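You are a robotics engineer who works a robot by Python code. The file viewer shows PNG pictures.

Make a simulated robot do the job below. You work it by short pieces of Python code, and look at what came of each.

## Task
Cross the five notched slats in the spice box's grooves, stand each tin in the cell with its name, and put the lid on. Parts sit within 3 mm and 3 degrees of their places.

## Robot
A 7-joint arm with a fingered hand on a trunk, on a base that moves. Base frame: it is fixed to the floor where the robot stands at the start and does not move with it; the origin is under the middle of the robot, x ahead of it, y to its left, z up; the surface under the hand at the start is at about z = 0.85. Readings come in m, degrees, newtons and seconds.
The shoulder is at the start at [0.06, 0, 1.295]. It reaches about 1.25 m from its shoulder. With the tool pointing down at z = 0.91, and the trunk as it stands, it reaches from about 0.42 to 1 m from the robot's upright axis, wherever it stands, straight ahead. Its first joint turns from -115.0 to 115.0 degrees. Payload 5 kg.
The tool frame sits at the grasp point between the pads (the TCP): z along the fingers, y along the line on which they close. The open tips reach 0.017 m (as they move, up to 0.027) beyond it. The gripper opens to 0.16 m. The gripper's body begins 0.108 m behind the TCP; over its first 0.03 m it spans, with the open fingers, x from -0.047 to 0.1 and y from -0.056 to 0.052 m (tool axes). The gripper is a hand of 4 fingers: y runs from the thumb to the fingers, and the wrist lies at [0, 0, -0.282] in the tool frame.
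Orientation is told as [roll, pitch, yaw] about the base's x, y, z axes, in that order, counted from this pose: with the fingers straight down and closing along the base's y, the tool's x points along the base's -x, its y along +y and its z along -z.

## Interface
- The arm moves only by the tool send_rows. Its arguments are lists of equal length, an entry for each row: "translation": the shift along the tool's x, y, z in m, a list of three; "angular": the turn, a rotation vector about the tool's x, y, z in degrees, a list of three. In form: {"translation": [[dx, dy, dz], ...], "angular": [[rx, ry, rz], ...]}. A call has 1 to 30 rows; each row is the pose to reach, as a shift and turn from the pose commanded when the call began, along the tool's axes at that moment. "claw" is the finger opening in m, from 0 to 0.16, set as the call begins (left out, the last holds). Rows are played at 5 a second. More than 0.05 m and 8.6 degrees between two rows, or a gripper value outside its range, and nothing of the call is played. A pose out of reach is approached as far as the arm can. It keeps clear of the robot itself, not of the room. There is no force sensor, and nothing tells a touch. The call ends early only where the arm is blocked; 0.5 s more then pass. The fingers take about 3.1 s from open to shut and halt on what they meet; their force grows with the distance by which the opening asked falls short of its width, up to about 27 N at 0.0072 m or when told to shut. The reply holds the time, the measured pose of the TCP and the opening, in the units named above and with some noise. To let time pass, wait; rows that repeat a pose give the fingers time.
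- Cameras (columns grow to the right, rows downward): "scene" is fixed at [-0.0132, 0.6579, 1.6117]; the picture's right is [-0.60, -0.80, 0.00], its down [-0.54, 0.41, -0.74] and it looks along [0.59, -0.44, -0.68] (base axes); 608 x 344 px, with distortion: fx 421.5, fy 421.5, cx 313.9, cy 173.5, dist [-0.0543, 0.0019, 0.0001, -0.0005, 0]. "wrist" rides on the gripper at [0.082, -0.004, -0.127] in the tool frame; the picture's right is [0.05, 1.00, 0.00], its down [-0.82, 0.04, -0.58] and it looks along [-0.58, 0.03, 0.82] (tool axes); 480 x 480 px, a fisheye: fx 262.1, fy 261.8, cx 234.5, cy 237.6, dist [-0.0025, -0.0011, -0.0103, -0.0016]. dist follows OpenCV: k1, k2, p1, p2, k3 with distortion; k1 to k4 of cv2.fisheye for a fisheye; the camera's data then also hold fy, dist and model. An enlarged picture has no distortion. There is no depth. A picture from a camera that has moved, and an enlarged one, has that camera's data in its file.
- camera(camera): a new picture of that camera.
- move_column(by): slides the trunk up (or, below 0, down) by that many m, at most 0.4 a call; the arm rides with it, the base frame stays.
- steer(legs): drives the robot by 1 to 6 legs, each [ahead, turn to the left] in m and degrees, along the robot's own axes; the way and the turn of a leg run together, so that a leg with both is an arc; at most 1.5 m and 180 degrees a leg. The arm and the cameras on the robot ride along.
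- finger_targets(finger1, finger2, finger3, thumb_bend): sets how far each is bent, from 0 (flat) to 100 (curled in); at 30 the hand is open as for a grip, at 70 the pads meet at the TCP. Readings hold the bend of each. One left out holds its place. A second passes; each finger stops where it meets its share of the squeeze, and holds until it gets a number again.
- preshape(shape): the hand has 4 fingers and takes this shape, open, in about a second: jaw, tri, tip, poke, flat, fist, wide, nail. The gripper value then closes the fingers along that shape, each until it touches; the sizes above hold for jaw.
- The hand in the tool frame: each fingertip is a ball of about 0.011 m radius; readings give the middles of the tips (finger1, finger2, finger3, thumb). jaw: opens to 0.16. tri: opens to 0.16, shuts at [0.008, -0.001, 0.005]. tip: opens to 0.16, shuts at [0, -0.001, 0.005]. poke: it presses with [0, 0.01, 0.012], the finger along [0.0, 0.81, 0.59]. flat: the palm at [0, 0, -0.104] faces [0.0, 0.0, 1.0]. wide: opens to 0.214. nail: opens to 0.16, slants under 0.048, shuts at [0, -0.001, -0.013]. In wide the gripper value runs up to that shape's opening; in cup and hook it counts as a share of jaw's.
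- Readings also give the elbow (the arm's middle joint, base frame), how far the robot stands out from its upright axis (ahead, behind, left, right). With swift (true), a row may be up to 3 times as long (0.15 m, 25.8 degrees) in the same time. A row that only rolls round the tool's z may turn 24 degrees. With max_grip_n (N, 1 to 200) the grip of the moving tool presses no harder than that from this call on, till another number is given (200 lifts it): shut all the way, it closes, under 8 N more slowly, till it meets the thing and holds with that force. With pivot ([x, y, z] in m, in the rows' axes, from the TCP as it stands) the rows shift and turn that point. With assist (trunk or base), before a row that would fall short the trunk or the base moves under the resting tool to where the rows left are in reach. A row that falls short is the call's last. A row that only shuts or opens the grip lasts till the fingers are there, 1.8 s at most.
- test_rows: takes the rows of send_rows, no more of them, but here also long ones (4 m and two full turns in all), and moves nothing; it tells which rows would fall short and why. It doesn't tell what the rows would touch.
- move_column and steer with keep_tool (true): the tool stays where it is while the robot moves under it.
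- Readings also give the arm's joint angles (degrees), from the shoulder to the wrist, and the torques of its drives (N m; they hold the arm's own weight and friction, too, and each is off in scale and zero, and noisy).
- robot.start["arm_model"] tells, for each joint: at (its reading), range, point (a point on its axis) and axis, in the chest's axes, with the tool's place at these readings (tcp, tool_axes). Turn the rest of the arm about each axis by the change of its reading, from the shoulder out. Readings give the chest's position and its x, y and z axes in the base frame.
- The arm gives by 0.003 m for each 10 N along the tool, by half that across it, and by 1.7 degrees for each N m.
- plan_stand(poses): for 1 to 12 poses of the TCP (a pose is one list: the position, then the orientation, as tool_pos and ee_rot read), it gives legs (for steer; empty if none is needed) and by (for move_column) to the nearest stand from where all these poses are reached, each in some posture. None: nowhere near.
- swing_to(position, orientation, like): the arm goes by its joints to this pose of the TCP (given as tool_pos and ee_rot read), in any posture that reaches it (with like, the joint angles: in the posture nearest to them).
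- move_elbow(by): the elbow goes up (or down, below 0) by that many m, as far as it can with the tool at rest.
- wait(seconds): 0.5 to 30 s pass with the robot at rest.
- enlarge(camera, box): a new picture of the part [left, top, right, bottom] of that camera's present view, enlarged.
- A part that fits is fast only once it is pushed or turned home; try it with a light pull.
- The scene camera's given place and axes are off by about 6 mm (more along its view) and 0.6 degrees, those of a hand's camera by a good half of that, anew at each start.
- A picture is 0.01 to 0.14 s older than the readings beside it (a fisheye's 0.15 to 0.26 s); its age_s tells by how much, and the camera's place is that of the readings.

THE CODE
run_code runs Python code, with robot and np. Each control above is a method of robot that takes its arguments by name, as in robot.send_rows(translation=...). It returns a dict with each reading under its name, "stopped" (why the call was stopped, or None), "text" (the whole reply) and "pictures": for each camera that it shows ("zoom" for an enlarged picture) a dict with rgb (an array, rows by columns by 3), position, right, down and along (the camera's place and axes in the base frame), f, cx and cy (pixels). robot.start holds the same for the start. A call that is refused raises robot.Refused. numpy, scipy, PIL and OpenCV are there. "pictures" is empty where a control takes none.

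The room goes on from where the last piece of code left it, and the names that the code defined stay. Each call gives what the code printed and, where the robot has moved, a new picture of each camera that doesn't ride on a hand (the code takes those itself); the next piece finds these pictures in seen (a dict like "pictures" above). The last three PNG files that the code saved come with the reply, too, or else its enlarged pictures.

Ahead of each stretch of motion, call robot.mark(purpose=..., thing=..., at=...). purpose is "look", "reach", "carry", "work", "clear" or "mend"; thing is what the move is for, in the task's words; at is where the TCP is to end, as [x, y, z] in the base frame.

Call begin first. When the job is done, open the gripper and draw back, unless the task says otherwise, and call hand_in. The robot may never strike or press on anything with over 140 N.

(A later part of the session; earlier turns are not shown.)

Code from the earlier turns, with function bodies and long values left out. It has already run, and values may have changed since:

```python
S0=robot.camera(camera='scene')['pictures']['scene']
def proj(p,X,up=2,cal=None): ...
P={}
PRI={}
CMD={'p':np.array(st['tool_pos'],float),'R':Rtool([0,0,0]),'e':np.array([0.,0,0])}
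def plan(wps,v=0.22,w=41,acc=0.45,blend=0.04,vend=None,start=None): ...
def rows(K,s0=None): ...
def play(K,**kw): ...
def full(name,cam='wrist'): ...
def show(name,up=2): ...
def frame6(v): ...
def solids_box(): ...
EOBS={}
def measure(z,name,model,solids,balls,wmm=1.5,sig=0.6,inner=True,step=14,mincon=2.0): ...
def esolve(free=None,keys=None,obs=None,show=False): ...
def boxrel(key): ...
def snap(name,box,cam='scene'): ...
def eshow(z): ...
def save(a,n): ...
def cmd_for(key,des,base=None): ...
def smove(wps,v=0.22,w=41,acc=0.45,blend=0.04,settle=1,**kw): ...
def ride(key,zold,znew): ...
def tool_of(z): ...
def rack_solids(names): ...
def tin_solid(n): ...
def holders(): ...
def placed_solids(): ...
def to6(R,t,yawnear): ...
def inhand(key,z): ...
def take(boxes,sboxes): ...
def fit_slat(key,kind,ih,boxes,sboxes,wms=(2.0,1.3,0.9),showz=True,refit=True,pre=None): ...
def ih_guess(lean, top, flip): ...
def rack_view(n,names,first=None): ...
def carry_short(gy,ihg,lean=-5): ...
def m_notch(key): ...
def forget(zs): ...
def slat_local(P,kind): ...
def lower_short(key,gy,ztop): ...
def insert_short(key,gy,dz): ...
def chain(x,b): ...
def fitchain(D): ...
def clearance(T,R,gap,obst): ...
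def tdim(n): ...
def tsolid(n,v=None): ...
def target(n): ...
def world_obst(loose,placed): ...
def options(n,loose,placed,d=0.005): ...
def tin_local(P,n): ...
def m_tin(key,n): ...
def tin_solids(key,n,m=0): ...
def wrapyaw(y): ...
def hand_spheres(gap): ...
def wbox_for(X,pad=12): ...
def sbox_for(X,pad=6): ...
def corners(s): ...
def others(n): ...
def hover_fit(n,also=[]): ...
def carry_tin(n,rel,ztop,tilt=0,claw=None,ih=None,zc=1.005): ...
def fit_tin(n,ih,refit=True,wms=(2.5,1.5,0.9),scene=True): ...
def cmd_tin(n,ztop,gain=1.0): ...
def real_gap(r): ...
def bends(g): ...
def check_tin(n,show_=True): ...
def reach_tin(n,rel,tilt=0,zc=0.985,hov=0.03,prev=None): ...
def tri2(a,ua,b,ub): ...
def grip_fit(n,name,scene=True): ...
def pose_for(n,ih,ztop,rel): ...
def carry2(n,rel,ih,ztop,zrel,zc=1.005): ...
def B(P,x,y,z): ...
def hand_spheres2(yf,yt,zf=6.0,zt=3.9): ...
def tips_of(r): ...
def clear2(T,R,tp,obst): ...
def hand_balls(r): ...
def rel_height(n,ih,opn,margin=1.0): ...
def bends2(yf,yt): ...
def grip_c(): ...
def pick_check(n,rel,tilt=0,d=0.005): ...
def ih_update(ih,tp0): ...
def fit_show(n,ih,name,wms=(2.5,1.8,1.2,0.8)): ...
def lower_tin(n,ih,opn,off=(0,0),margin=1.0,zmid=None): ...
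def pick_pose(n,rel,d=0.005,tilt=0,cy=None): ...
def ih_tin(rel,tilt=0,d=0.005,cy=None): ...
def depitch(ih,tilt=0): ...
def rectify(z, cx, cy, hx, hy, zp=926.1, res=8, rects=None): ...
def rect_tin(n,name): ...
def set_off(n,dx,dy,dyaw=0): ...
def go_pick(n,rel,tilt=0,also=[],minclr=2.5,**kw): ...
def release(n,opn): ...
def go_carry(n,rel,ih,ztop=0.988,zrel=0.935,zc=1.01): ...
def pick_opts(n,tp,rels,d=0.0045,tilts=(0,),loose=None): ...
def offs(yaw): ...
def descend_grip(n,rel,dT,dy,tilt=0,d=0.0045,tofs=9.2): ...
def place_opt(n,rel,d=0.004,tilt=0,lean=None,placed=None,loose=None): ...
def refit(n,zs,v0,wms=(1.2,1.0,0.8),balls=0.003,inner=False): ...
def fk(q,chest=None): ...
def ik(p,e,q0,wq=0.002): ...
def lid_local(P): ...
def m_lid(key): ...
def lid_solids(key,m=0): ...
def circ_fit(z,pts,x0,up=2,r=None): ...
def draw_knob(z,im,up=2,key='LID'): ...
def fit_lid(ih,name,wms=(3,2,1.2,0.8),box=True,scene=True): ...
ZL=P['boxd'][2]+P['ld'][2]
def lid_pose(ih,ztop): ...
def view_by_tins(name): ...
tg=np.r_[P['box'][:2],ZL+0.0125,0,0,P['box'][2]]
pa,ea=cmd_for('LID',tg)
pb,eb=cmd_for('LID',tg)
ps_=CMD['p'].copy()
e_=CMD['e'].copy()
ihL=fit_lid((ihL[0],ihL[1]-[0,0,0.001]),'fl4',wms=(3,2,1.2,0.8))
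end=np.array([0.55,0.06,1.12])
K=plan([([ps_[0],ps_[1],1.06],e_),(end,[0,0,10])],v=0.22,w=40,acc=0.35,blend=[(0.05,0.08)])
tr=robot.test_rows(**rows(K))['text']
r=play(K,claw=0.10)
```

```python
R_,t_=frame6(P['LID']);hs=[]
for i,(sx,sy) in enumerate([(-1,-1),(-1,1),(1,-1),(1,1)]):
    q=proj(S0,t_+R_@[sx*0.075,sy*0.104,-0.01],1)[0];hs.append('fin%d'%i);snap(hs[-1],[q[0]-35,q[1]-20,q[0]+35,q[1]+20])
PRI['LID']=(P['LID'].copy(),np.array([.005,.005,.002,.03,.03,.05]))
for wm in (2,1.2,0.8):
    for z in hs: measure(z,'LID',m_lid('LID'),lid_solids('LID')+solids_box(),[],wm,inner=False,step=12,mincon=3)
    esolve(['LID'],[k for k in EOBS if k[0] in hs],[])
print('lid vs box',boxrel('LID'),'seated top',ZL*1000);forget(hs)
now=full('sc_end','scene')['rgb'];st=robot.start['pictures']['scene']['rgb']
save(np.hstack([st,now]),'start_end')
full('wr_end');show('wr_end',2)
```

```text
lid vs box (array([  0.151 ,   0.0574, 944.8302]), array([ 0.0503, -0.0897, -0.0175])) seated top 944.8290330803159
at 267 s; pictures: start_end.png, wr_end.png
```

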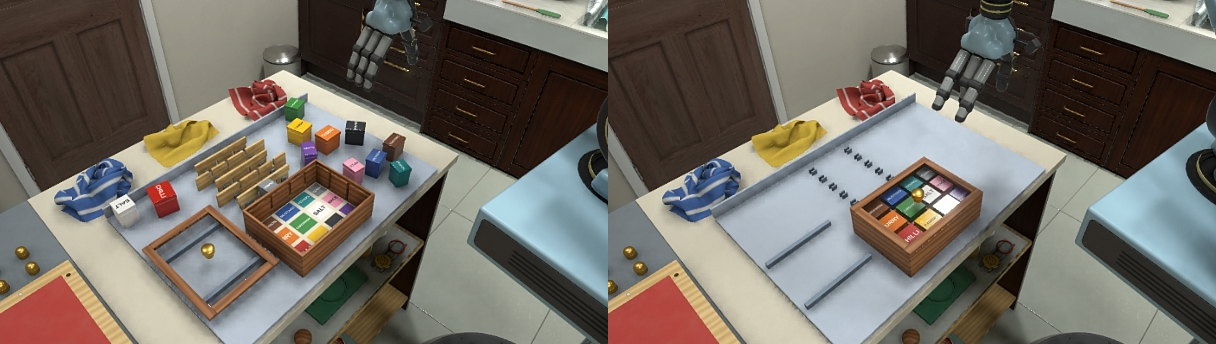

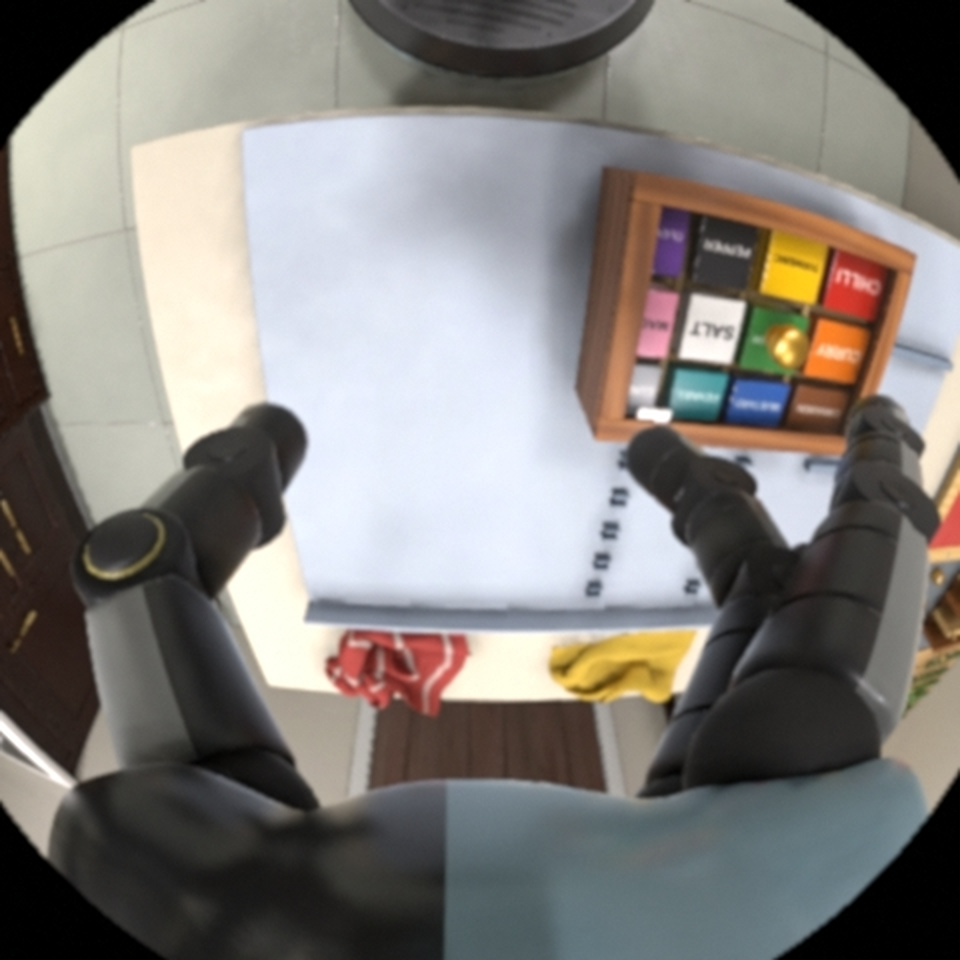

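Request:
hand_in()

```text
Handed in.
```

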